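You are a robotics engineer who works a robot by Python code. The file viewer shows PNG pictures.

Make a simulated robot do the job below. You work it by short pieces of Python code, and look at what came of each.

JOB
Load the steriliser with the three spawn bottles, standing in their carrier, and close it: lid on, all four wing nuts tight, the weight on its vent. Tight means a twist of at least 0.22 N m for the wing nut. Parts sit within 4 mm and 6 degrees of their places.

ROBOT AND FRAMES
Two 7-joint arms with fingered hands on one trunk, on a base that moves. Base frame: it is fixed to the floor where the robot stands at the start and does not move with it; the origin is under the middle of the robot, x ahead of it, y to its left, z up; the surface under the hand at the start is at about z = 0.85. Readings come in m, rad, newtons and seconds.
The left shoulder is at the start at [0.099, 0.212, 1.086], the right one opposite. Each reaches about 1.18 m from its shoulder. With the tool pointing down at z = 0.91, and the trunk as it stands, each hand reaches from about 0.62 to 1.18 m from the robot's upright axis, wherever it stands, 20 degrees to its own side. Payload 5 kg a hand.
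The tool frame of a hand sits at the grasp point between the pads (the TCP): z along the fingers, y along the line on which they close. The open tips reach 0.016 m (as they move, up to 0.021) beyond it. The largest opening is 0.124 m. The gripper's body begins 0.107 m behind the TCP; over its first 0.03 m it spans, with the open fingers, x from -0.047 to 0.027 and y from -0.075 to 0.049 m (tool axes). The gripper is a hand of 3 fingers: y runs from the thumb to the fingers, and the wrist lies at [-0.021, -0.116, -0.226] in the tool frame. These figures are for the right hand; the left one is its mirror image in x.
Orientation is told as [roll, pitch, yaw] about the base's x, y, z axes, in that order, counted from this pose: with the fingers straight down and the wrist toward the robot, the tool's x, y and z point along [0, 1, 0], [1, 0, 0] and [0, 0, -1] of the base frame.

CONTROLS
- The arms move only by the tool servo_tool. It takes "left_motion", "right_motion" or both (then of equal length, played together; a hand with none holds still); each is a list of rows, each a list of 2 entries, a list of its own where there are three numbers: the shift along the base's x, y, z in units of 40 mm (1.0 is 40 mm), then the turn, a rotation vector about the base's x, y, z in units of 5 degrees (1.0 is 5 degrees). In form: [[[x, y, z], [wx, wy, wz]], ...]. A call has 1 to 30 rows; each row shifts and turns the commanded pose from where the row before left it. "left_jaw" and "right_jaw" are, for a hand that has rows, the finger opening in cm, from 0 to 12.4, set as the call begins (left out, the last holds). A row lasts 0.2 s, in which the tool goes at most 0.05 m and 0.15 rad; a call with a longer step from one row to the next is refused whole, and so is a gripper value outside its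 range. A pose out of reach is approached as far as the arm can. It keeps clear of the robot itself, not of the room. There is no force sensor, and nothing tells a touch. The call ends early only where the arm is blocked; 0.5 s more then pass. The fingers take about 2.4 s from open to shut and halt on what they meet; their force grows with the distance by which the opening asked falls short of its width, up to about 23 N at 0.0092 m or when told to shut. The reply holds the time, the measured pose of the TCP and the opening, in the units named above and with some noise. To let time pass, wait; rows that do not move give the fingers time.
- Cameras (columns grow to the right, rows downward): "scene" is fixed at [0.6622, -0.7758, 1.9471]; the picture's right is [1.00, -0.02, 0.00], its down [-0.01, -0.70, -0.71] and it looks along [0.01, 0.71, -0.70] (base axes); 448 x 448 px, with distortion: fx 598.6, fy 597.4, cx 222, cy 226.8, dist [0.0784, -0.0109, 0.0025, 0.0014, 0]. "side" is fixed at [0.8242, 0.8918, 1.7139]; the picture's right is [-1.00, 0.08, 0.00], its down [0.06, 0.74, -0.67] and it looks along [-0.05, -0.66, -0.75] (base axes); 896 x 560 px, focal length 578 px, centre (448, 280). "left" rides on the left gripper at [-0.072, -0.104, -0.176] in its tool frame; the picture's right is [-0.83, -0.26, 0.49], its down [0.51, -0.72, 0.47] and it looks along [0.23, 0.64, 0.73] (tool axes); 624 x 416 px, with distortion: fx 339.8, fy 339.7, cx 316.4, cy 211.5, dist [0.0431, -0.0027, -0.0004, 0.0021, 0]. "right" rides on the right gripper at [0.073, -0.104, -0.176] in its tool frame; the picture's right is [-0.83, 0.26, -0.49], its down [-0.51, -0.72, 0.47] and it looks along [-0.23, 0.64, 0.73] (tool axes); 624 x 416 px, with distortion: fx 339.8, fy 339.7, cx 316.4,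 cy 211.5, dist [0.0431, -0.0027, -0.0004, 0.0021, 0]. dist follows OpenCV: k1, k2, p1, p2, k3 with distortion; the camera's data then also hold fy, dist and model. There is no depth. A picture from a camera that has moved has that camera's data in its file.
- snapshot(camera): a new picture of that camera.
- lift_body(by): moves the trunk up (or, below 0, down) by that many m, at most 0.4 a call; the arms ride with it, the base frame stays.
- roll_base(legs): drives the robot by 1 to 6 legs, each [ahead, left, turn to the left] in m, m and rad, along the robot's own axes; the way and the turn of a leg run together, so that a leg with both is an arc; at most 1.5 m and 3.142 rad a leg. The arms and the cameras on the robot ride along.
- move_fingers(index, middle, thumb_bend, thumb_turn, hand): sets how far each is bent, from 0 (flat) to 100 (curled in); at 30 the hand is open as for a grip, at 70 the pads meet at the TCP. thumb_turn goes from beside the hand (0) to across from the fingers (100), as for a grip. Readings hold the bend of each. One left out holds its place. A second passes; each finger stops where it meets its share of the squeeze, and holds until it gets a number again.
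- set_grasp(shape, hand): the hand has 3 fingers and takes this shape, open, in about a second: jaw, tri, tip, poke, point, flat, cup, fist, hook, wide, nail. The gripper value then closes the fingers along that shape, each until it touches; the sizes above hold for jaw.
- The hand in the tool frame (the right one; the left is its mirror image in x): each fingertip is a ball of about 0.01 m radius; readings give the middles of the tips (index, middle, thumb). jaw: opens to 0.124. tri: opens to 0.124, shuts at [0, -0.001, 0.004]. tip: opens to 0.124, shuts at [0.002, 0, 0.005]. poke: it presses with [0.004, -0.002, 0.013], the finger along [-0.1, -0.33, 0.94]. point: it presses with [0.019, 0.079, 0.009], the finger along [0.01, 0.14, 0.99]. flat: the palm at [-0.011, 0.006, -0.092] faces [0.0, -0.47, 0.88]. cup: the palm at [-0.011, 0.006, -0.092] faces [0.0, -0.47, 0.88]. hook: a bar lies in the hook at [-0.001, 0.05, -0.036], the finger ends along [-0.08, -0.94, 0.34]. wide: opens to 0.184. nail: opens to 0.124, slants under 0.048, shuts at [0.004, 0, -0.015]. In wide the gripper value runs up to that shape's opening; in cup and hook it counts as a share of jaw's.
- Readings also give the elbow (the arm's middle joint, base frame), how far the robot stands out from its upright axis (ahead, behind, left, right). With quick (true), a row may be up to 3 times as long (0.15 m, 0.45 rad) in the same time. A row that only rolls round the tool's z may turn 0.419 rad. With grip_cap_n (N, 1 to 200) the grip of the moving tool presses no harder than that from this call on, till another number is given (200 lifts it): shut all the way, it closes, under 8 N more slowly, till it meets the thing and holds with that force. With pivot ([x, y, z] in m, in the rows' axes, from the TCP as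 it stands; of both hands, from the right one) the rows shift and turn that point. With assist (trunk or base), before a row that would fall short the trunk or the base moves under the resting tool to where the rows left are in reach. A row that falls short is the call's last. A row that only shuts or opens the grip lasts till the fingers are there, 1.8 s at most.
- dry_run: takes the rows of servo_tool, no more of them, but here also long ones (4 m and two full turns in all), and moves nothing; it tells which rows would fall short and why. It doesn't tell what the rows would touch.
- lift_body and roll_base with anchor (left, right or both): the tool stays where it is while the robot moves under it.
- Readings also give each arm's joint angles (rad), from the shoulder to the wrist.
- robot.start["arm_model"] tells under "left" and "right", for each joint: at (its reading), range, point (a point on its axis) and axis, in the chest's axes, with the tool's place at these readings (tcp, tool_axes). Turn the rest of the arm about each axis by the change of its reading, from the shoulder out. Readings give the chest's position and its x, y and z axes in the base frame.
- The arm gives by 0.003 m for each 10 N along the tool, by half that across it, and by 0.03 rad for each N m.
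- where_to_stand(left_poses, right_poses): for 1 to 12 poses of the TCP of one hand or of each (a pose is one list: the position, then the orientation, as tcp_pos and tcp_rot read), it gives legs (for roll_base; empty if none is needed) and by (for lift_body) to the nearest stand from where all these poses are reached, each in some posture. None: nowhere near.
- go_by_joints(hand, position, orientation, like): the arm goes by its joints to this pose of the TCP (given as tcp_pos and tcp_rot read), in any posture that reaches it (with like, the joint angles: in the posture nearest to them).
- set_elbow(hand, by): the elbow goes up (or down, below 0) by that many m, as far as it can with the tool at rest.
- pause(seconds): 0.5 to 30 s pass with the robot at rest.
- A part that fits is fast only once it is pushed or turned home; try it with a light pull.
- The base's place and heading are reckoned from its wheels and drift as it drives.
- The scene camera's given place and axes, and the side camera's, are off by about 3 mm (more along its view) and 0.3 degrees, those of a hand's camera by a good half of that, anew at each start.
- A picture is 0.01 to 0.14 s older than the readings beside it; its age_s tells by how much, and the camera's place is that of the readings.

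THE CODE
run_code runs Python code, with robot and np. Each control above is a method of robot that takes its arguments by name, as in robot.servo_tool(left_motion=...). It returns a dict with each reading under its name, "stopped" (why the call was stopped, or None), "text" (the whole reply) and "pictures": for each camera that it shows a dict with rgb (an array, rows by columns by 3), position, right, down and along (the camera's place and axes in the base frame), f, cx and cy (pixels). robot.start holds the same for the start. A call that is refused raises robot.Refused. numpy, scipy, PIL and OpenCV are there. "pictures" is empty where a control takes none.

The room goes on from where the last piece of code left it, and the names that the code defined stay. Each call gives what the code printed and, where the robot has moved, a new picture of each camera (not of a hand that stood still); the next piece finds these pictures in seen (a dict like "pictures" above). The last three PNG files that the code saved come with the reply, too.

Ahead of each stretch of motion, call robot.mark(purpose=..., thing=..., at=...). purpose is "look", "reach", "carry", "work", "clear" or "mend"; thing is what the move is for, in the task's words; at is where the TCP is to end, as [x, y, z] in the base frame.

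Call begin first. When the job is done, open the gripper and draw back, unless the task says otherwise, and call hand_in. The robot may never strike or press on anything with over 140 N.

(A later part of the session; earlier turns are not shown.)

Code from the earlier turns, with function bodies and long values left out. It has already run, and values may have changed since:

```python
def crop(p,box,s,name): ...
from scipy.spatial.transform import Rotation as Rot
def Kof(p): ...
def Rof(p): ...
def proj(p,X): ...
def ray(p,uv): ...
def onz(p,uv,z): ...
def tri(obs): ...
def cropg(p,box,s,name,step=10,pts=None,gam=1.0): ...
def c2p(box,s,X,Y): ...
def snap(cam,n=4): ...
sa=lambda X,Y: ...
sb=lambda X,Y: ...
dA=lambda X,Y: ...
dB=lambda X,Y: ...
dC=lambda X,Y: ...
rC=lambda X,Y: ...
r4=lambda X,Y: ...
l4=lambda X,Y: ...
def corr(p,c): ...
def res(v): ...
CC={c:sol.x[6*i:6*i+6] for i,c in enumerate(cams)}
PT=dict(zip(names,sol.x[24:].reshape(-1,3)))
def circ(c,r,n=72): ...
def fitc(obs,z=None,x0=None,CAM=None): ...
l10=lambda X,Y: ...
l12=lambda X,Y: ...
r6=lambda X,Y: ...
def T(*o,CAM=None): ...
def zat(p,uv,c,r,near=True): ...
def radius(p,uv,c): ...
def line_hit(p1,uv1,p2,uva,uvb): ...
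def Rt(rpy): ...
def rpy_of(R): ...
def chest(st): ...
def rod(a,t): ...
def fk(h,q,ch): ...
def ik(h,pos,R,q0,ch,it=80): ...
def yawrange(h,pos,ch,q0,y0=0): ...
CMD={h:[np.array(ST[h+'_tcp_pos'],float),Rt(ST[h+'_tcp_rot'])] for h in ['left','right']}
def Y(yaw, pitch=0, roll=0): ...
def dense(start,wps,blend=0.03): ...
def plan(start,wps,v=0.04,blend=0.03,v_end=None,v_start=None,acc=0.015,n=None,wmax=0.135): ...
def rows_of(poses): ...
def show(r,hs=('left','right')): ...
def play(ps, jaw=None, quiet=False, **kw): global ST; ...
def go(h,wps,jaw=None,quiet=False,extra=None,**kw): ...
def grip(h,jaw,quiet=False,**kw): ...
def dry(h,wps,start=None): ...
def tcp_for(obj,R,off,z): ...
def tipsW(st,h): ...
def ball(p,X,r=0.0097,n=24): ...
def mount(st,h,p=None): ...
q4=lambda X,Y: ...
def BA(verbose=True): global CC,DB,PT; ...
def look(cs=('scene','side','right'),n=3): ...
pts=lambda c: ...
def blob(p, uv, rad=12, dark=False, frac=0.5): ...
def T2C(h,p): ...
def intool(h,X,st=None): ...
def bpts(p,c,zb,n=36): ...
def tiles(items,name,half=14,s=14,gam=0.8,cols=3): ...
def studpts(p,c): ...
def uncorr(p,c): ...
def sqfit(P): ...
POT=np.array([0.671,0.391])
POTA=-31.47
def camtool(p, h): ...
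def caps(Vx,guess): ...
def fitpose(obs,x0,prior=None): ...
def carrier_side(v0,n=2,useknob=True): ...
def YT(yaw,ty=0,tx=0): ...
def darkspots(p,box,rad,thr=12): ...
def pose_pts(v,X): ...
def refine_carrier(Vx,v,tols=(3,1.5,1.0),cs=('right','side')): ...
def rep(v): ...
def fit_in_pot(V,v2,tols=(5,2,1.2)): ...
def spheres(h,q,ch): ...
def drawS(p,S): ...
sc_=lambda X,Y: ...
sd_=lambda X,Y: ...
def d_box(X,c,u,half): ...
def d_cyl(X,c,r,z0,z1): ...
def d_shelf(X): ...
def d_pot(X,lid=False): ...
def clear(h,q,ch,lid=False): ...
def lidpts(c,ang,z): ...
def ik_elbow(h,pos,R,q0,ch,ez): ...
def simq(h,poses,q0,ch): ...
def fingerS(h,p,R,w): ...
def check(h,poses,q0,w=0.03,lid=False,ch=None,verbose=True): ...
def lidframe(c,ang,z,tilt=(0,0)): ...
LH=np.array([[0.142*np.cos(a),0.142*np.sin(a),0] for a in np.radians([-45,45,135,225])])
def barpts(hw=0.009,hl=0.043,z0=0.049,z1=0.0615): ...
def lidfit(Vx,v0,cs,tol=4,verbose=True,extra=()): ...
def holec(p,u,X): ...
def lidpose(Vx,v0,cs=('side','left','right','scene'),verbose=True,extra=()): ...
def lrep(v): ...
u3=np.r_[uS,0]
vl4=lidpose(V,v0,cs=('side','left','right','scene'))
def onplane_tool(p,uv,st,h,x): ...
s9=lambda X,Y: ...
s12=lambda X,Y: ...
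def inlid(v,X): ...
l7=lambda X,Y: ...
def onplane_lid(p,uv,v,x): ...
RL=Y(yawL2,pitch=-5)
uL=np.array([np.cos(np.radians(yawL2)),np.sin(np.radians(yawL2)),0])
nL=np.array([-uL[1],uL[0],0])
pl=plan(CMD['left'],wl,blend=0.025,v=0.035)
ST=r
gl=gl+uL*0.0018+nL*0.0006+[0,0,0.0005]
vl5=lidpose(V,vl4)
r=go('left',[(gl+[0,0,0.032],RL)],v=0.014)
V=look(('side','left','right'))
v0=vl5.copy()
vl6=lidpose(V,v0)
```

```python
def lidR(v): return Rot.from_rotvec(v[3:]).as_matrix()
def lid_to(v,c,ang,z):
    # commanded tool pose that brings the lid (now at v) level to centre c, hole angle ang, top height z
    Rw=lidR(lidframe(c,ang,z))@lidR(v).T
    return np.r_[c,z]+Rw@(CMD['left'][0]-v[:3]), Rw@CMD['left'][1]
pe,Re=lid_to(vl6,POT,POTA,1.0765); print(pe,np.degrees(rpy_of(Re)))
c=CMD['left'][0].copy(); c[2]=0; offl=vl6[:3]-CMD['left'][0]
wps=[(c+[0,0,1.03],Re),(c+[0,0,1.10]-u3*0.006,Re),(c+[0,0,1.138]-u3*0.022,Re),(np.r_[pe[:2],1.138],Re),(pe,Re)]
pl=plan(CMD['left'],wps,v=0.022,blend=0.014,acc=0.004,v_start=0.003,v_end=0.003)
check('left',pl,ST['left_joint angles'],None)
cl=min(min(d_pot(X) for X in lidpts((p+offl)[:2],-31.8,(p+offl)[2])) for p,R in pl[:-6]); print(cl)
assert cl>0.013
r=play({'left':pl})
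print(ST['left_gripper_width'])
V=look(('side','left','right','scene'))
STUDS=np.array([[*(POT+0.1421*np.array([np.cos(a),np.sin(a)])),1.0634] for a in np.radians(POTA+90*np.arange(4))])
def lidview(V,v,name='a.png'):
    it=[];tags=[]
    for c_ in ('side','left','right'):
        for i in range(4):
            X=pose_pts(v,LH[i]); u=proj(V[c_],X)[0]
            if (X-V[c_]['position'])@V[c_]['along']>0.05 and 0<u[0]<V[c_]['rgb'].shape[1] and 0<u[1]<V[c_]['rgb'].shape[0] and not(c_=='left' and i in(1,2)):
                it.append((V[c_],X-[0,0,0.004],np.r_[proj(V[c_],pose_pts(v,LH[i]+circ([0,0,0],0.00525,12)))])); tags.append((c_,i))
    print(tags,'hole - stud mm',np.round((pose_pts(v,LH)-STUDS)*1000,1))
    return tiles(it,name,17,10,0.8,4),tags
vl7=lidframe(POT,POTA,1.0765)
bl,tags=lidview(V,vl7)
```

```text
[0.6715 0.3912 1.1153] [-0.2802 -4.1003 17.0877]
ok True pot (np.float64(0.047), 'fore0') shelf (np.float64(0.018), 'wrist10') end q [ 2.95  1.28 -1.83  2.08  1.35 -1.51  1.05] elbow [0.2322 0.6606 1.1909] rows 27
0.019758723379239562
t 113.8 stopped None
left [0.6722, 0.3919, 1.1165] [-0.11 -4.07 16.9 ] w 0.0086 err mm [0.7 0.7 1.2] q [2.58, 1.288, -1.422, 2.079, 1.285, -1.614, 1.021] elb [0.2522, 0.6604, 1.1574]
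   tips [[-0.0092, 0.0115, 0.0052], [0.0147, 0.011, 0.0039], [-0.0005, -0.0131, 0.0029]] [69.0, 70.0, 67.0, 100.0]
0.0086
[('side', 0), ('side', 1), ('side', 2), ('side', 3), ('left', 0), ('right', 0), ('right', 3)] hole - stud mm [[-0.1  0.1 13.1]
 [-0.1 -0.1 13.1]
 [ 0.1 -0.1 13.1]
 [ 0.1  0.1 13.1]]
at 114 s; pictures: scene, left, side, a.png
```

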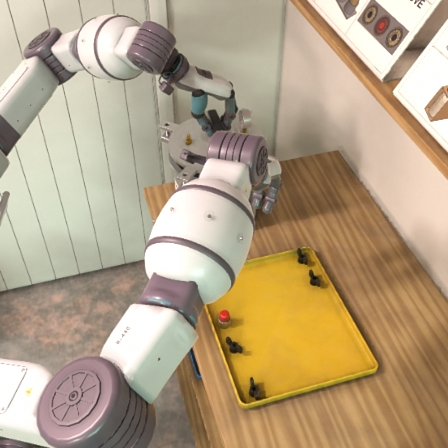

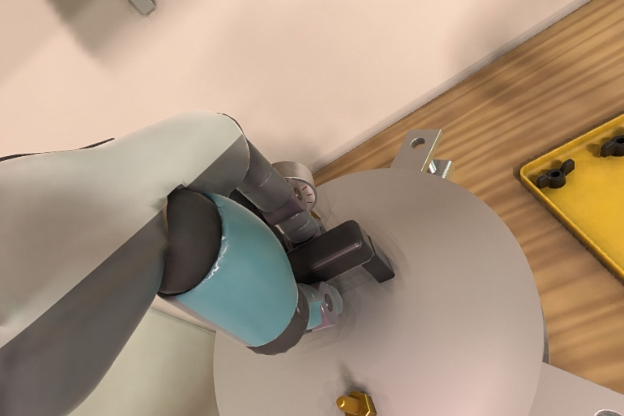

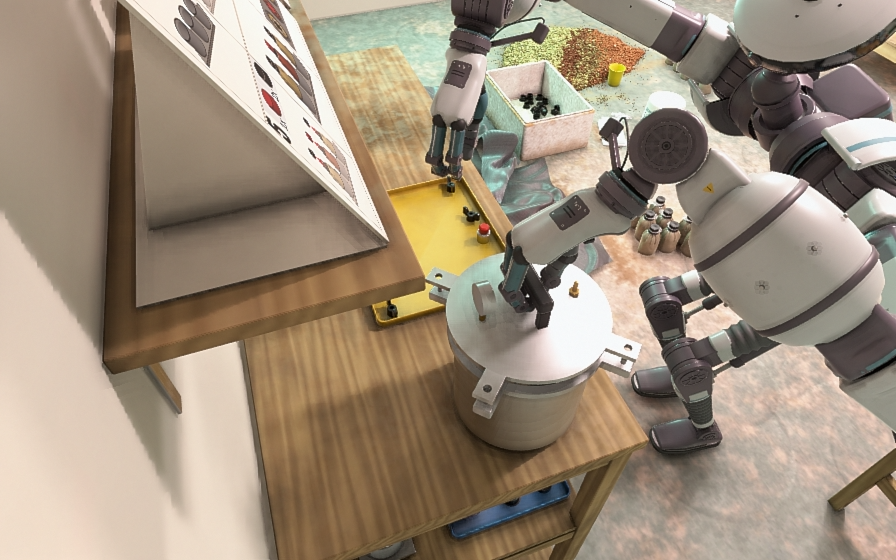

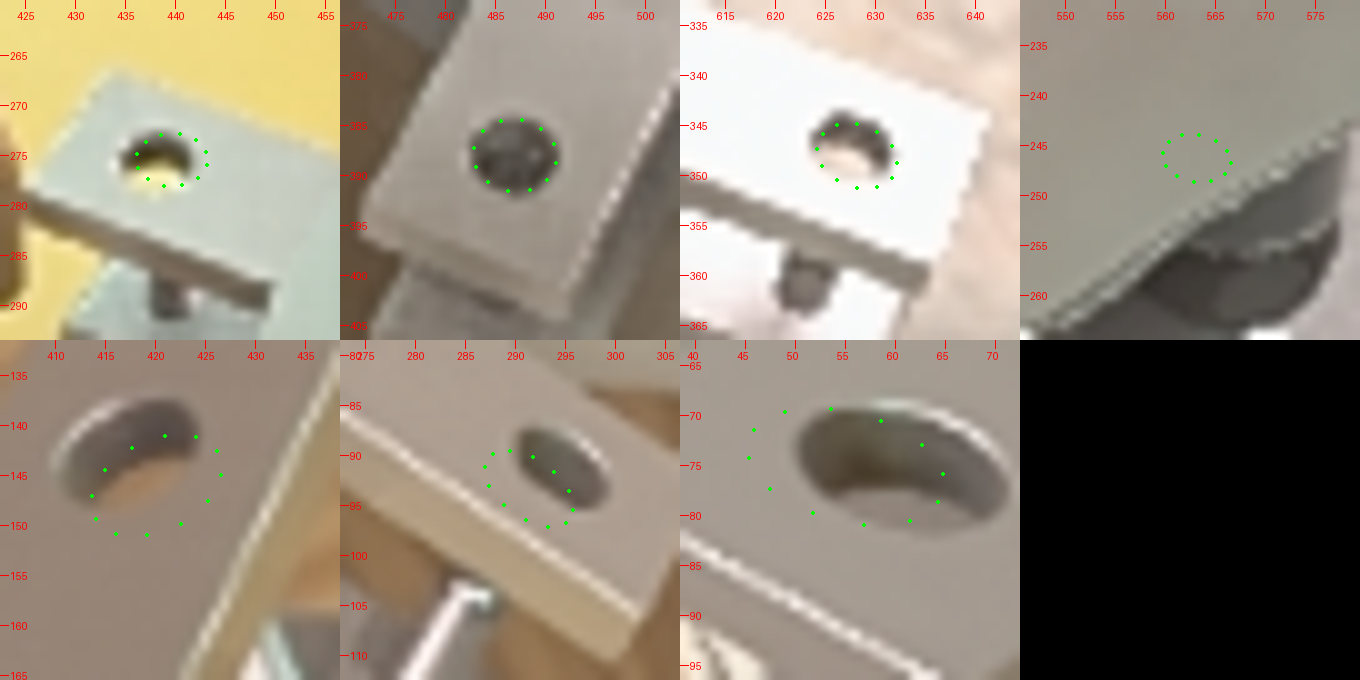

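```python
picks={0:(156,163),1:(174,157),2:(171,144),4:(126,116),5:(223,128),6:(222,128)}
obs=[(V[tags[i][0]],LH[tags[i][1]],c2p(bl[i],10,*u)) for i,u in picks.items()]
vl8,rr=fitpose(obs,vl7); print(rr); lrep(vl8); print(np.round((pose_pts(vl8,LH)-STUDS)*1000,1))
def lidref(V,v,name='a.png'): return lidview(V,v,name)
bl,tags=lidview(V,vl8)
```

```text
[-0.1 -0.4 -0.  -0.  -0.1 -0.  -0.2 -0.1 -0.7  0.1  0.1 -0. ]
lid [0.6727 0.3912 1.0781] hole angle -30.81 lean [-0.1443  0.1281] in tool [-0.0004 -0.0021  0.0382]
[[ 2.5  1.6 15.1]
 [ 0.3  1.  14.6]
 [ 1.  -1.3 14.2]
 [ 3.2 -0.6 14.8]]
[('side', 0), ('side', 1), ('side', 2), ('side', 3), ('left', 0), ('right', 0), ('right', 3)] hole - stud mm [[ 2.5  1.6 15.1]
 [ 0.3  1.  14.6]
 [ 1.  -1.3 14.2]
 [ 3.2 -0.6 14.8]]
at 114 s; pictures: a.png
```

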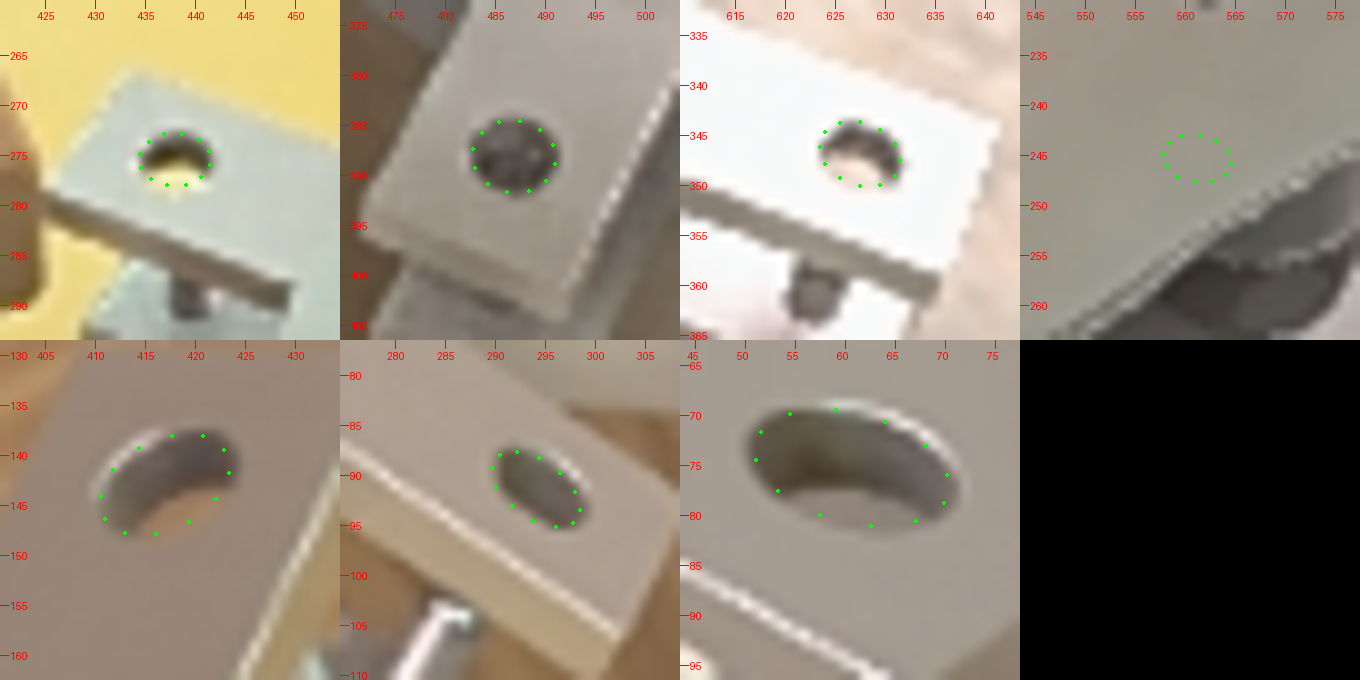

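```python
pe,Re=lid_to(vl8,POT,POTA,1.0735)
r=go('left',[(pe,Re),(pe+[0,0,-0.0215],Re)],v=0.004,blend=0.002,v_start=0.002,v_end=0.002)
V=look(('side','left','right','scene'))
vl9=lidframe(POT,POTA,1.052)
bl,tags=lidview(V,vl9)
```

```text
t 115.5 stopped None
left [0.669, 0.3912, 1.0897] [-0.23 -3.9  16.44] w 0.0088 err mm [-0.8  0.3  0.4] q [2.539, 1.312, -1.428, 2.114, 1.262, -1.58, 1.035] elb [0.2447, 0.6644, 1.1432]
   tips [[-0.0092, 0.0115, 0.0052], [0.0147, 0.011, 0.0039], [-0.0014, -0.0133, 0.0021]] [69.0, 70.0, 67.0, 100.0]
[('side', 0), ('side', 1), ('side', 2), ('side', 3), ('left', 0), ('right', 0), ('right', 3)] hole - stud mm [[ -0.1   0.1 -11.4]
 [ -0.1  -0.1 -11.4]
 [  0.1  -0.1 -11.4]
 [  0.1   0.1 -11.4]]
at 116 s; pictures: scene, left, side, a.png
```

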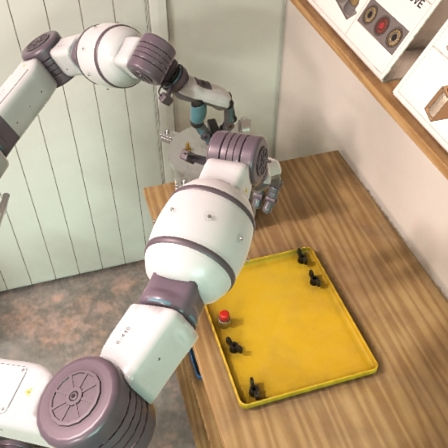

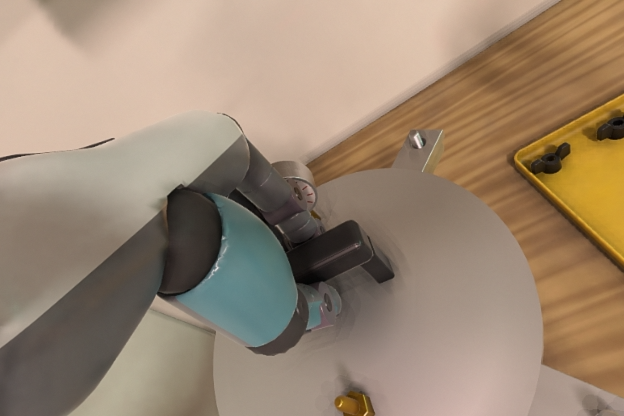

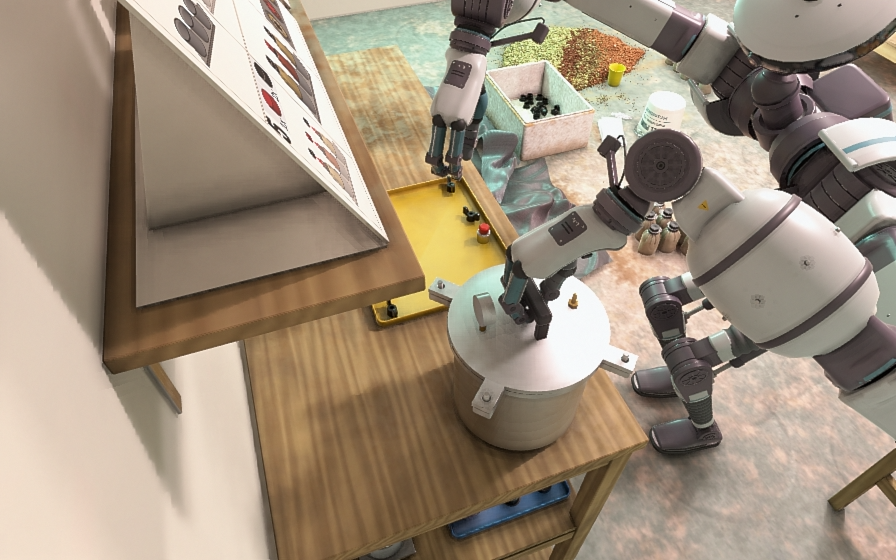

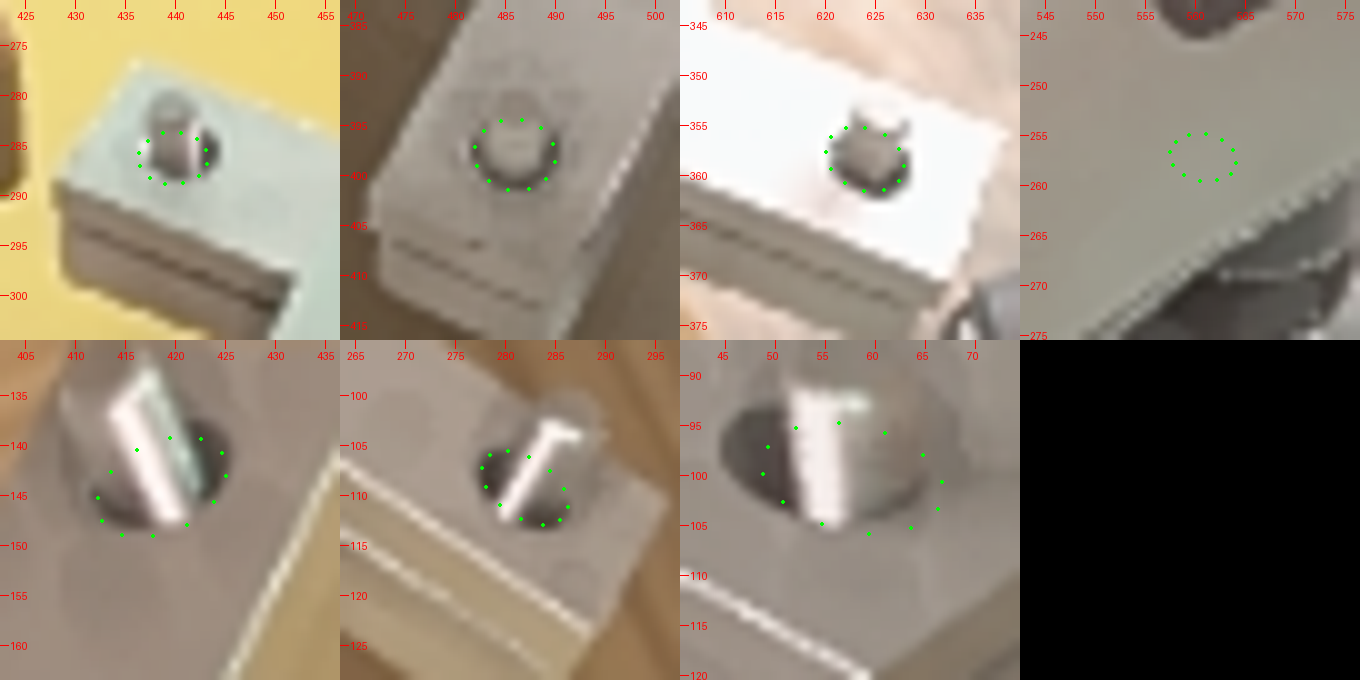

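```python
def dryrange(h,pos,y0):
    out=[]
    for s in (-1,1):
        wps=[([*pos[:2],1.16],Y(y0)),(pos,Y(y0))]+[(pos,Y(y0+s*10*k)) for k in range(1,21)]
        t=dry(h,wps); out.append(t.split('\n')[0][:150])
    return out
for k,i,y0 in (('A',0,30),('D',3,50)):
    print('right',k,dryrange('right',np.r_[STUDS[i,:2],1.072],y0))
for k,i,y0 in (('A',0,0),('B',1,0),('C',2,-20),('D',3,-20)):
    print('left',k,dryrange('left',np.r_[STUDS[i,:2],1.072],y0))
for k,i,y0 in (('B',1,50),('C',2,70)):
    print('right',k,yawrange('right',[*STUDS[i,:2],1.072],chest(ST),ST['right_joint angles'],y0),dryrange('right',np.r_[STUDS[i,:2],1.072],y0))
```

```text
right A ['right hand would fall short: row 10, 11, 12, 13, 14, 15, 16, 17, 18, 19, 20, 21, 22 (row 10: the arm would meet the other arm; short by 0.0 m and 0.20', 'right hand would fall short: row 12, 13, 14, 15, 16, 17, 18, 19, 20, 21, 22 (row 12: joint 2 at its end (1 is at the shoulder); short by 0.001 m and 0']
right D ['right hand would fall short: row 8, 9, 10, 11, 12, 13, 14, 15, 16, 17, 18, 19, 20, 21, 22 (row 8: the arm would meet the other arm; short by 0.0 m and', 'right hand would fall short: row 19, 20, 21, 22 (row 19: the arm would meet the other arm; short by 0.0 m and 0.052 rad; the last pose is in reach wit']
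left A ['left hand would fall short: row 20, 21, 22 (row 20: joint 3, 6 at its end (1 is at the shoulder); short by 0.003 m and 0.157 rad; the last pose is in ', 'left hand would fall short: row 18, 19, 20, 21, 22 (row 18: joint 3, 6, 7 at its end (1 is at the shoulder); short by 0.001 m and 0.087 rad; another p']
left B ['left hand would fall short: row 17, 18, 19, 20, 21, 22 (row 17: joint 3, 6 at its end (1 is at the shoulder); short by 0.003 m and 0.192 rad; another ', 'left hand would fall short: row 14, 15, 16, 17, 18, 19, 20, 21, 22 (row 14: joint 1, 6 at its end (1 is at the shoulder); short by 0.002 m and 0.07 ra']
left C ['left hand would fall short: row 15, 16, 17, 18, 19, 20, 21, 22 (row 15: joint 1, 6 at its end (1 is at the shoulder); short by 0.003 m and 0.192 rad; ', 'left hand would fall short: row 21, 22 (row 21: joint 2, 7 at its end (1 is at the shoulder); short by 0.001 m and 0.175 rad; another posture of the a']
left D ['left hand would fall short: row 20, 21, 22 (row 20: joint 1, 6 at its end (1 is at the shoulder); short by 0.001 m and 0.087 rad; another posture of t', 'left hand would fall short: row 12, 13, 14, 15, 16, 17, 18, 19, 20, 21, 22 (row 12: joint 1, 6 at its end (1 is at the shoulder); short by 0.002 m and']
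right B None ['right hand would fall short: row 1, 2, 3, 4, 5, 6, 7, 8, 9, 10, 11, 12, 13, 14, 15, 16, 17, 18, 19, 20, 21, 22 (row 1: joint 2 at its end (1 is at the', 'right hand would fall short: row 1, 2, 3, 4, 5, 6, 7, 8, 9, 10, 11, 12, 13, 14, 15, 16, 17, 18, 19, 20, 21, 22 (row 1: joint 2 at its end (1 is at the']
right C [0, 145] ['right hand would fall short: row 1, 2, 3, 4, 5, 6, 7, 8, 9, 10, 11, 12, 13, 14, 15, 16, 17, 18, 19, 20, 21, 22 (row 1: the arm would meet the other ar', 'right hand would fall short: row 1, 2, 3, 4, 5, 6, 7, 8, 9, 10, 11, 12, 13, 14, 15, 16, 17, 18, 19, 20, 21, 22 (row 1: the arm would meet the other ar']
at 116 s; pictures: scene, side
```

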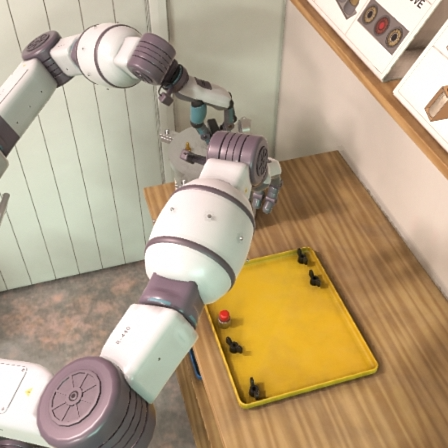

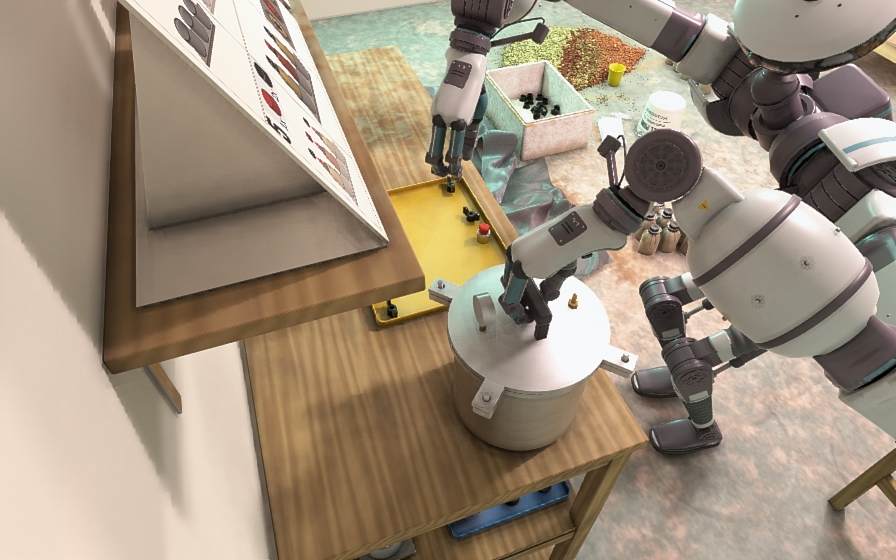

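```python
c=CMD['left'][0].copy(); Re=CMD['left'][1]
r=go('left',[(c+[0,0,-0.002],Re)],v=0.002,v_start=0.002,quiet=True)
PARKL=np.array([0.58,0.68,1.15])
robot.mark(purpose='clear',thing='lid',at=PARKL.tolist())
sh=Re@[0,0.0008,0]
r=play({'left':[CMD['left'],CMD['left'],(c+[0,0,-0.001],Re),(c+sh+[0,0,0.002],Re),(c+sh+[0,0,0.004],Re)]},{'left':2.7})
assert ST['left_gripper_width']>0.023
pl=plan(CMD['left'],[(c+sh+[0,0,0.075],Re),(PARKL+[0.03,-0.12,0.015],Y(-10)),(PARKL,Y(-20))],v=0.035,blend=0.025,acc=0.008)
check('left',pl[3:],ST['left_joint angles'],0.027,lid=True)
r=play({'left':pl})
S3={c_:snap(c_,4) for c_ in ['scene','side','left','right']}; V={c_:corr(S3[c_],CC[c_]) for c_ in S3}
bl,tags=lidview(V,lidframe(POT,POTA,1.0505))
```

```text
t 118.8 stopped None
left [0.6703, 0.3915, 1.0926] [-0.23 -4.01 16.39] w 0.0278 err mm [-0.3  0.4 -0.7] q [2.536, 1.309, -1.421, 2.107, 1.26, -1.581, 1.028] elb [0.2467, 0.6641, 1.145]
   tips [[-0.0084, 0.0232, 0.005], [0.0149, 0.0227, 0.0044], [-0.0007, -0.0239, 0.0034]] [61.0, 62.0, 61.0, 100.0]
ok True pot (np.float64(0.019), 'thumb0') shelf (np.float64(0.178), 'hand1') end q [ 2.6   1.57 -1.33  1.54  1.78 -1.61 -0.31] elbow [0.1273 0.6902 1.1099] rows 12
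t 122.1 stopped None
left [0.5771, 0.6804, 1.151] [ -0.11  -0.23 -19.77] w 0.0278 err mm [-2.9  0.4  1. ] q [2.519, 1.571, -1.227, 1.538, 1.778, -1.614, -0.302] elb [0.1284, 0.6892, 1.1053]
   tips [[-0.0084, 0.0232, 0.005], [0.0149, 0.0227, 0.0044], [-0.0007, -0.0239, 0.0034]] [61.0, 62.0, 61.0, 100.0]
[('side', 0), ('side', 1), ('side', 2), ('side', 3), ('right', 0), ('right', 3)] hole - stud mm [[ -0.1   0.1 -12.9]
 [ -0.1  -0.1 -12.9]
 [  0.1  -0.1 -12.9]
 [  0.1   0.1 -12.9]]
at 122 s; pictures: scene, left, side, a.png
```

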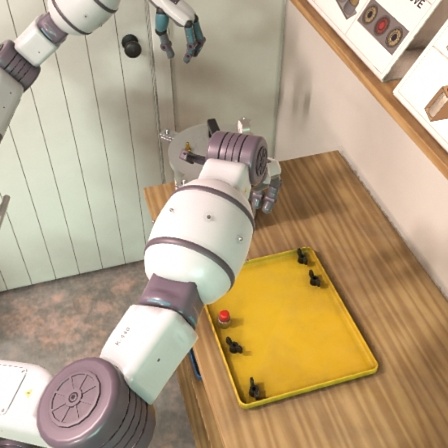

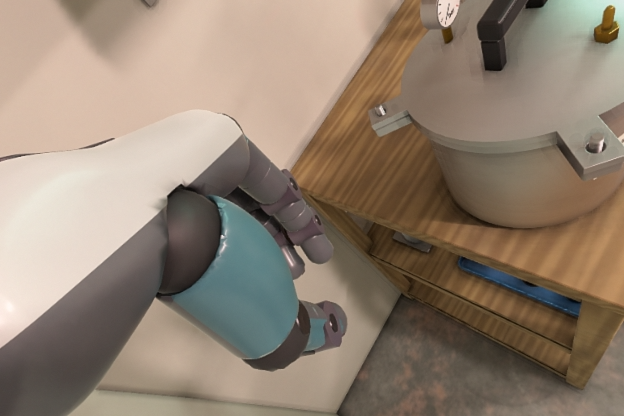

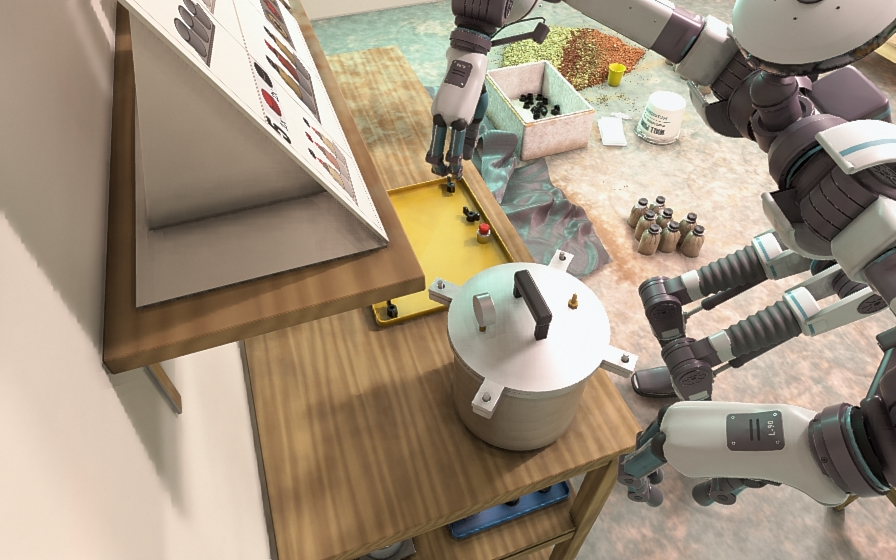

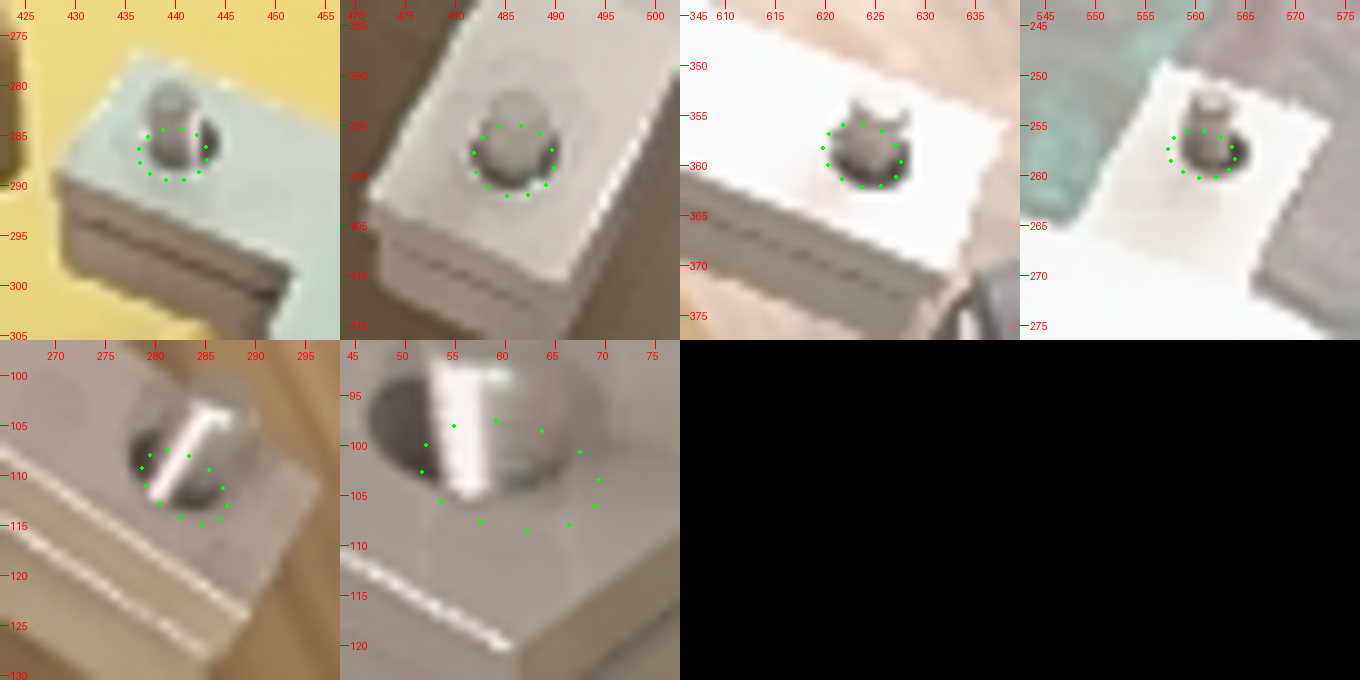

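```python
LIDZ=1.052
Rn=Y(-23); gn=np.r_[PT['nD'][:2],0.872]
robot.mark(purpose='reach',thing='wing nut',at=gn.tolist())
r=robot.set_grasp(shape='tip',hand='right'); ST=r; show(r,['right'])
pr=plan(CMD['right'],[(gn+[-0.02,-0.01,0.13],Y(-10)),(gn+[0,0,0.075],Rn),(gn+[0,0,0.035],Rn)],blend=0.025)
check('right',pr+[(gn,Rn)],ST['right_joint angles'],0.04,lid=True)
```

```text
t 123.0 stopped None
right [0.7432, 0.1002, 1.1217] [ 0.17 -0.06 57.98] w 0.122 err mm [-1.8  0.2  1.7] q [2.564, 0.473, -1.499, 1.62, 1.792, -1.145, 0.195] elb [0.5122, -0.3977, 1.24]
   tips [[-0.0006, 0.0698, 0.0036], [-0.0135, -0.004, -0.055], [-0.0007, -0.071, 0.0033]] [31.0, 92.0, 32.0, 97.0]
ok True pot (np.float64(0.046), 'hand15') shelf (np.float64(0.166), 'wrist10') end q [ 2.47  0.07 -1.95  1.3   1.27 -1.34  1.69] elbow [ 0.5662 -0.2141  1.1969] rows 16
at 123 s; pictures: scene, right, side
```

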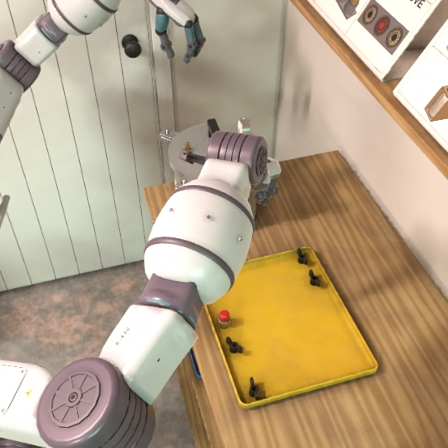

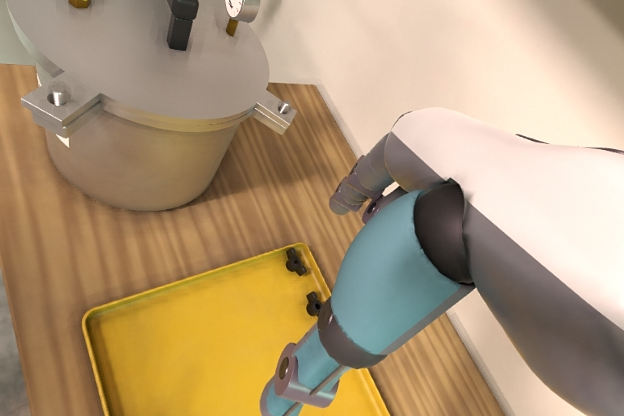

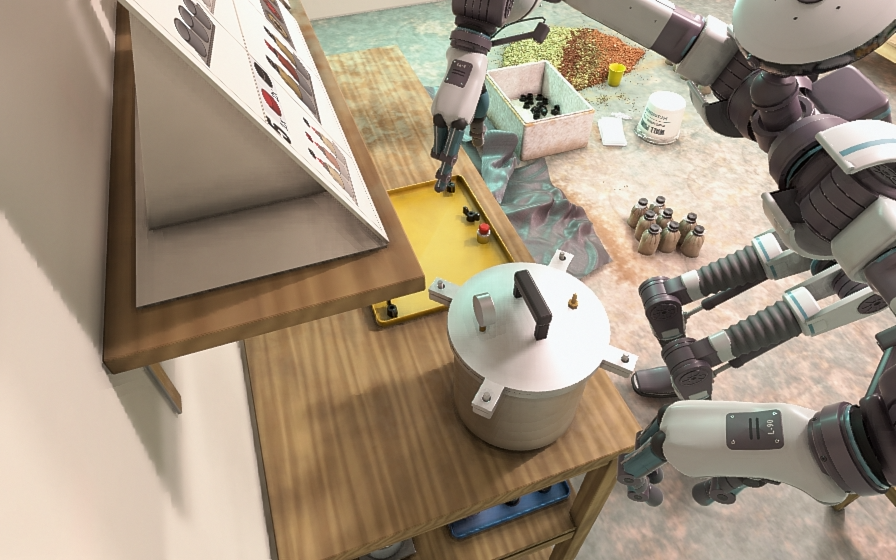

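```python
r=play({'right':pr},{'right':2.9})
V=look(('right','scene'))
def nutpts(c,ang,zb,tilt=None):
    P=[circ([0,0,0.014],0.009,16),circ([0,0,0.014],0.004,8),circ([0,0,0],0.009,16)]
    for s in (-1,1): P.append([[s*0.021,t,z] for t in (-0.0025,0.0025) for z in (0.011,0.021)]+[[s*0.014,t,0.022] for t in (-0.0025,0.0025)])
    P=np.concatenate(P); R=Rot.from_euler('z',ang,degrees=True)
    if tilt is not None: R=Rot.from_rotvec([*tilt,0])*R
    return R.apply(P-[0,0,0.01])+[c[0],c[1],zb+0.01]
bx=tiles([(V['right'],PT['nD'],proj(V['right'],nutpts(PT['nD'],-67,0.856))),(V['right'],PT['nC'],proj(V['right'],nutpts(PT['nC'],-69,0.856))),(V['right'],PT['nD']),(V['right'],PT['nC'])],'a.png',42,7,0.5,2)
print(bx)
```

```text
t 126.5 stopped None
right [0.8974, 0.1333, 0.9089] [ -0.11   0.06 -23.15] w 0.0302 err mm [ 0.3 -0.8  1.9] q [2.48, 0.08, -1.906, 1.283, 1.279, -1.379, 1.653] elb [0.564, -0.2154, 1.2172]
   tips [[0.0014, 0.0239, 0.006], [-0.0126, -0.0036, -0.0562], [0.0002, -0.0246, 0.0034]] [60.0, 93.0, 60.0, 100.0]
[(250, 255, 334, 339), (145, 282, 229, 366), (250, 255, 334, 339), (145, 282, 229, 366)]
at 127 s; pictures: scene, right, side, a.png
```

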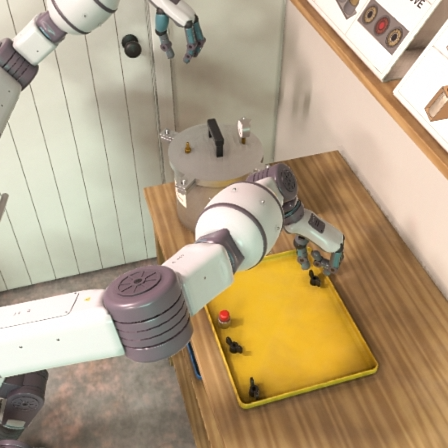

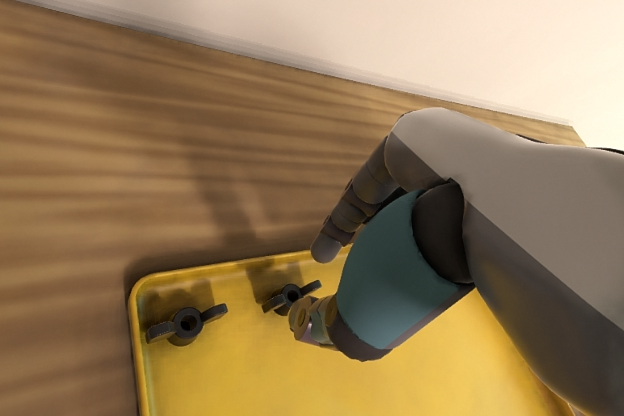

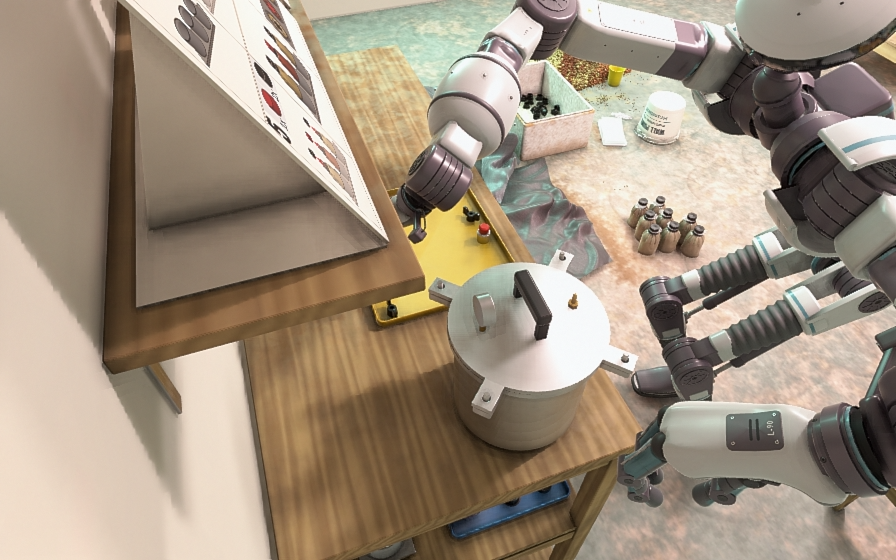

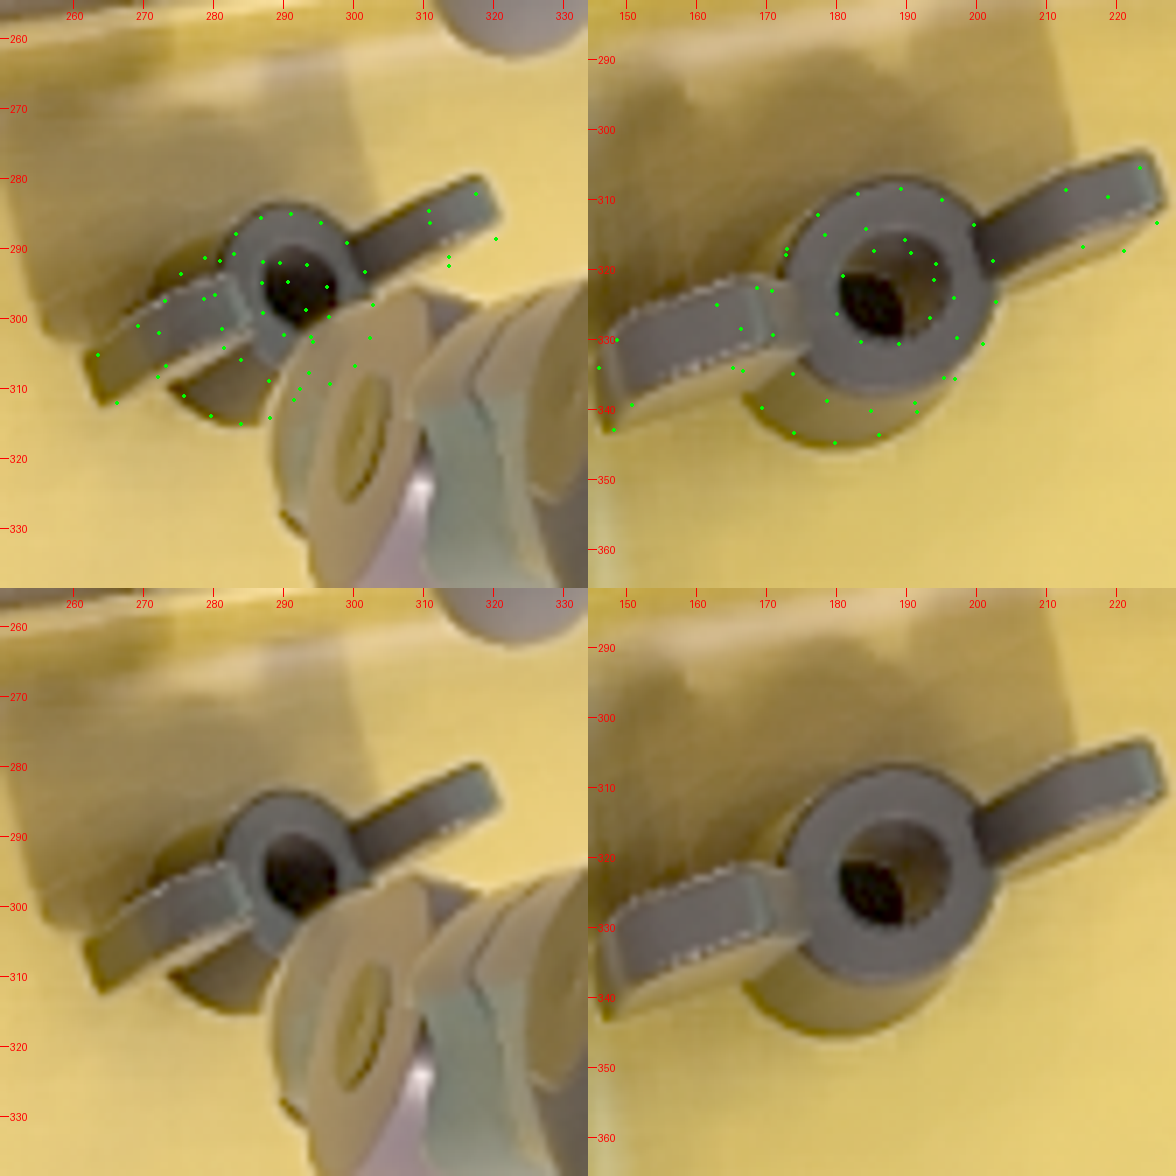

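```python
def tp_(V,h):
    p,R=camtool(uncorr(V[h],CC[h]),h); return p+DB[h],R
def tl_(V,h,X):
    p,R=tp_(V,h); return R.T@(np.array(X)-p)
def ray_tool(V,h,uv,z):
    o,d_=ray(V[h],uv); p,R=tp_(V,h); o=R.T@(o-p); d_=R.T@d_; return o+d_*(z-o[2])/d_[2]
Xn=onz(V['right'],c2p(bx[0],7,300,284),0.8705); XnC=onz(V['right'],c2p(bx[1],7,309,284),0.8705)
print(Xn,XnC,tl_(V,'right',Xn),'true-cmd',tp_(V,'right')[0]-CMD['right'][0])
for b_,(u,w_) in ((bx[0],((490,197),(138,343))),(bx[1],((566,178),(45,355)))):
    a=onz(V['right'],c2p(b_,7,*u),0.8775); b2=onz(V['right'],c2p(b_,7,*w_),0.8775); print(np.degrees(np.arctan2(*(a-b2)[1::-1])),np.linalg.norm(a-b2),(a+b2)/2)
cropg(V['right'],(295,220,355,280),12,'a.png',5,gam=0.6,pts=ball(V['right'],tp_(V,'right')[0]+tp_(V,'right')[1]@[0.0005,0.0242,0.005],0.0095,32))
```

```text
[0.8986 0.1337 0.8705] [0.8778 0.2028 0.8705] [ 0.0005 -0.0008  0.0387] true-cmd [ 0.0022 -0.001   0.0022]
-66.15327027346635 0.04408237453814602 [0.8984 0.1345 0.8775]
-68.68661274307283 0.04197856681098083 [0.8781 0.2032 0.8775]
at 127 s; pictures: a.png
```

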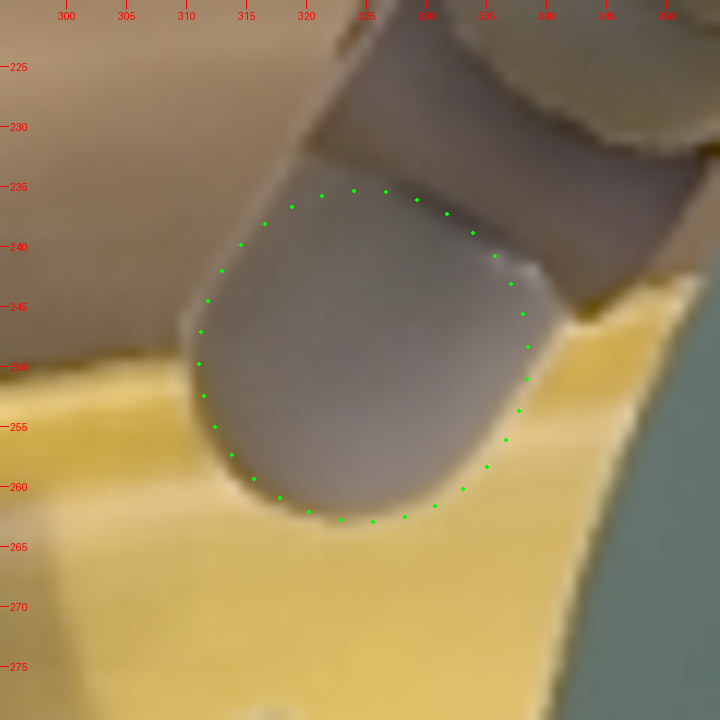

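```python
c=CMD['right'][0].copy(); g=c+Rn@[0,-0.0006,0]; g[2]=0.8703
r=go('right',[(g,Rn)],v=0.012,v_end=0.002)
V=look(('right',),2); print(tl_(V,'right',Xn),tp_(V,'right')[0])
assert abs(tl_(V,'right',Xn)[0]-0.0006)<0.0013
r=grip('right',1.3,grip_cap_n=7)
V=look(('right',))
cropg(V['right'],(270,225,370,325),10,'a.png',5,gam=0.5,pts=proj(V['right'],nutpts(Xn,-66.5,0.8565)))
```

```text
t 128.3 stopped None
right [0.895, 0.1336, 0.8718] [  0.11  -0.11 -23.2 ] w 0.0282 err mm [-1.6 -0.7  1.5] q [2.445, 0.079, -1.932, 1.297, 1.243, -1.351, 1.696] elb [0.5659, -0.2138, 1.1968]
   tips [[0.0005, 0.0235, 0.0052], [-0.0126, -0.0036, -0.0562], [0.0002, -0.0246, 0.0034]] [60.0, 93.0, 60.0, 100.0]
[0.0014 0.0011 0.0014] [0.897  0.1329 0.8719]
t 129.6 stopped None
right [0.8954, 0.1339, 0.8715] [  0.     0.   -23.09] w 0.017 err mm [-1.2 -0.4  1.2] q [2.443, 0.079, -1.932, 1.295, 1.244, -1.349, 1.695] elb [0.5659, -0.2138, 1.1968]
   tips [[0.0019, 0.0166, 0.005], [-0.0132, -0.0046, -0.0624], [0.0005, -0.0181, 0.0024]] [65.0, 96.0, 64.0, 100.0]
at 130 s; pictures: scene, right, side, a.png
```

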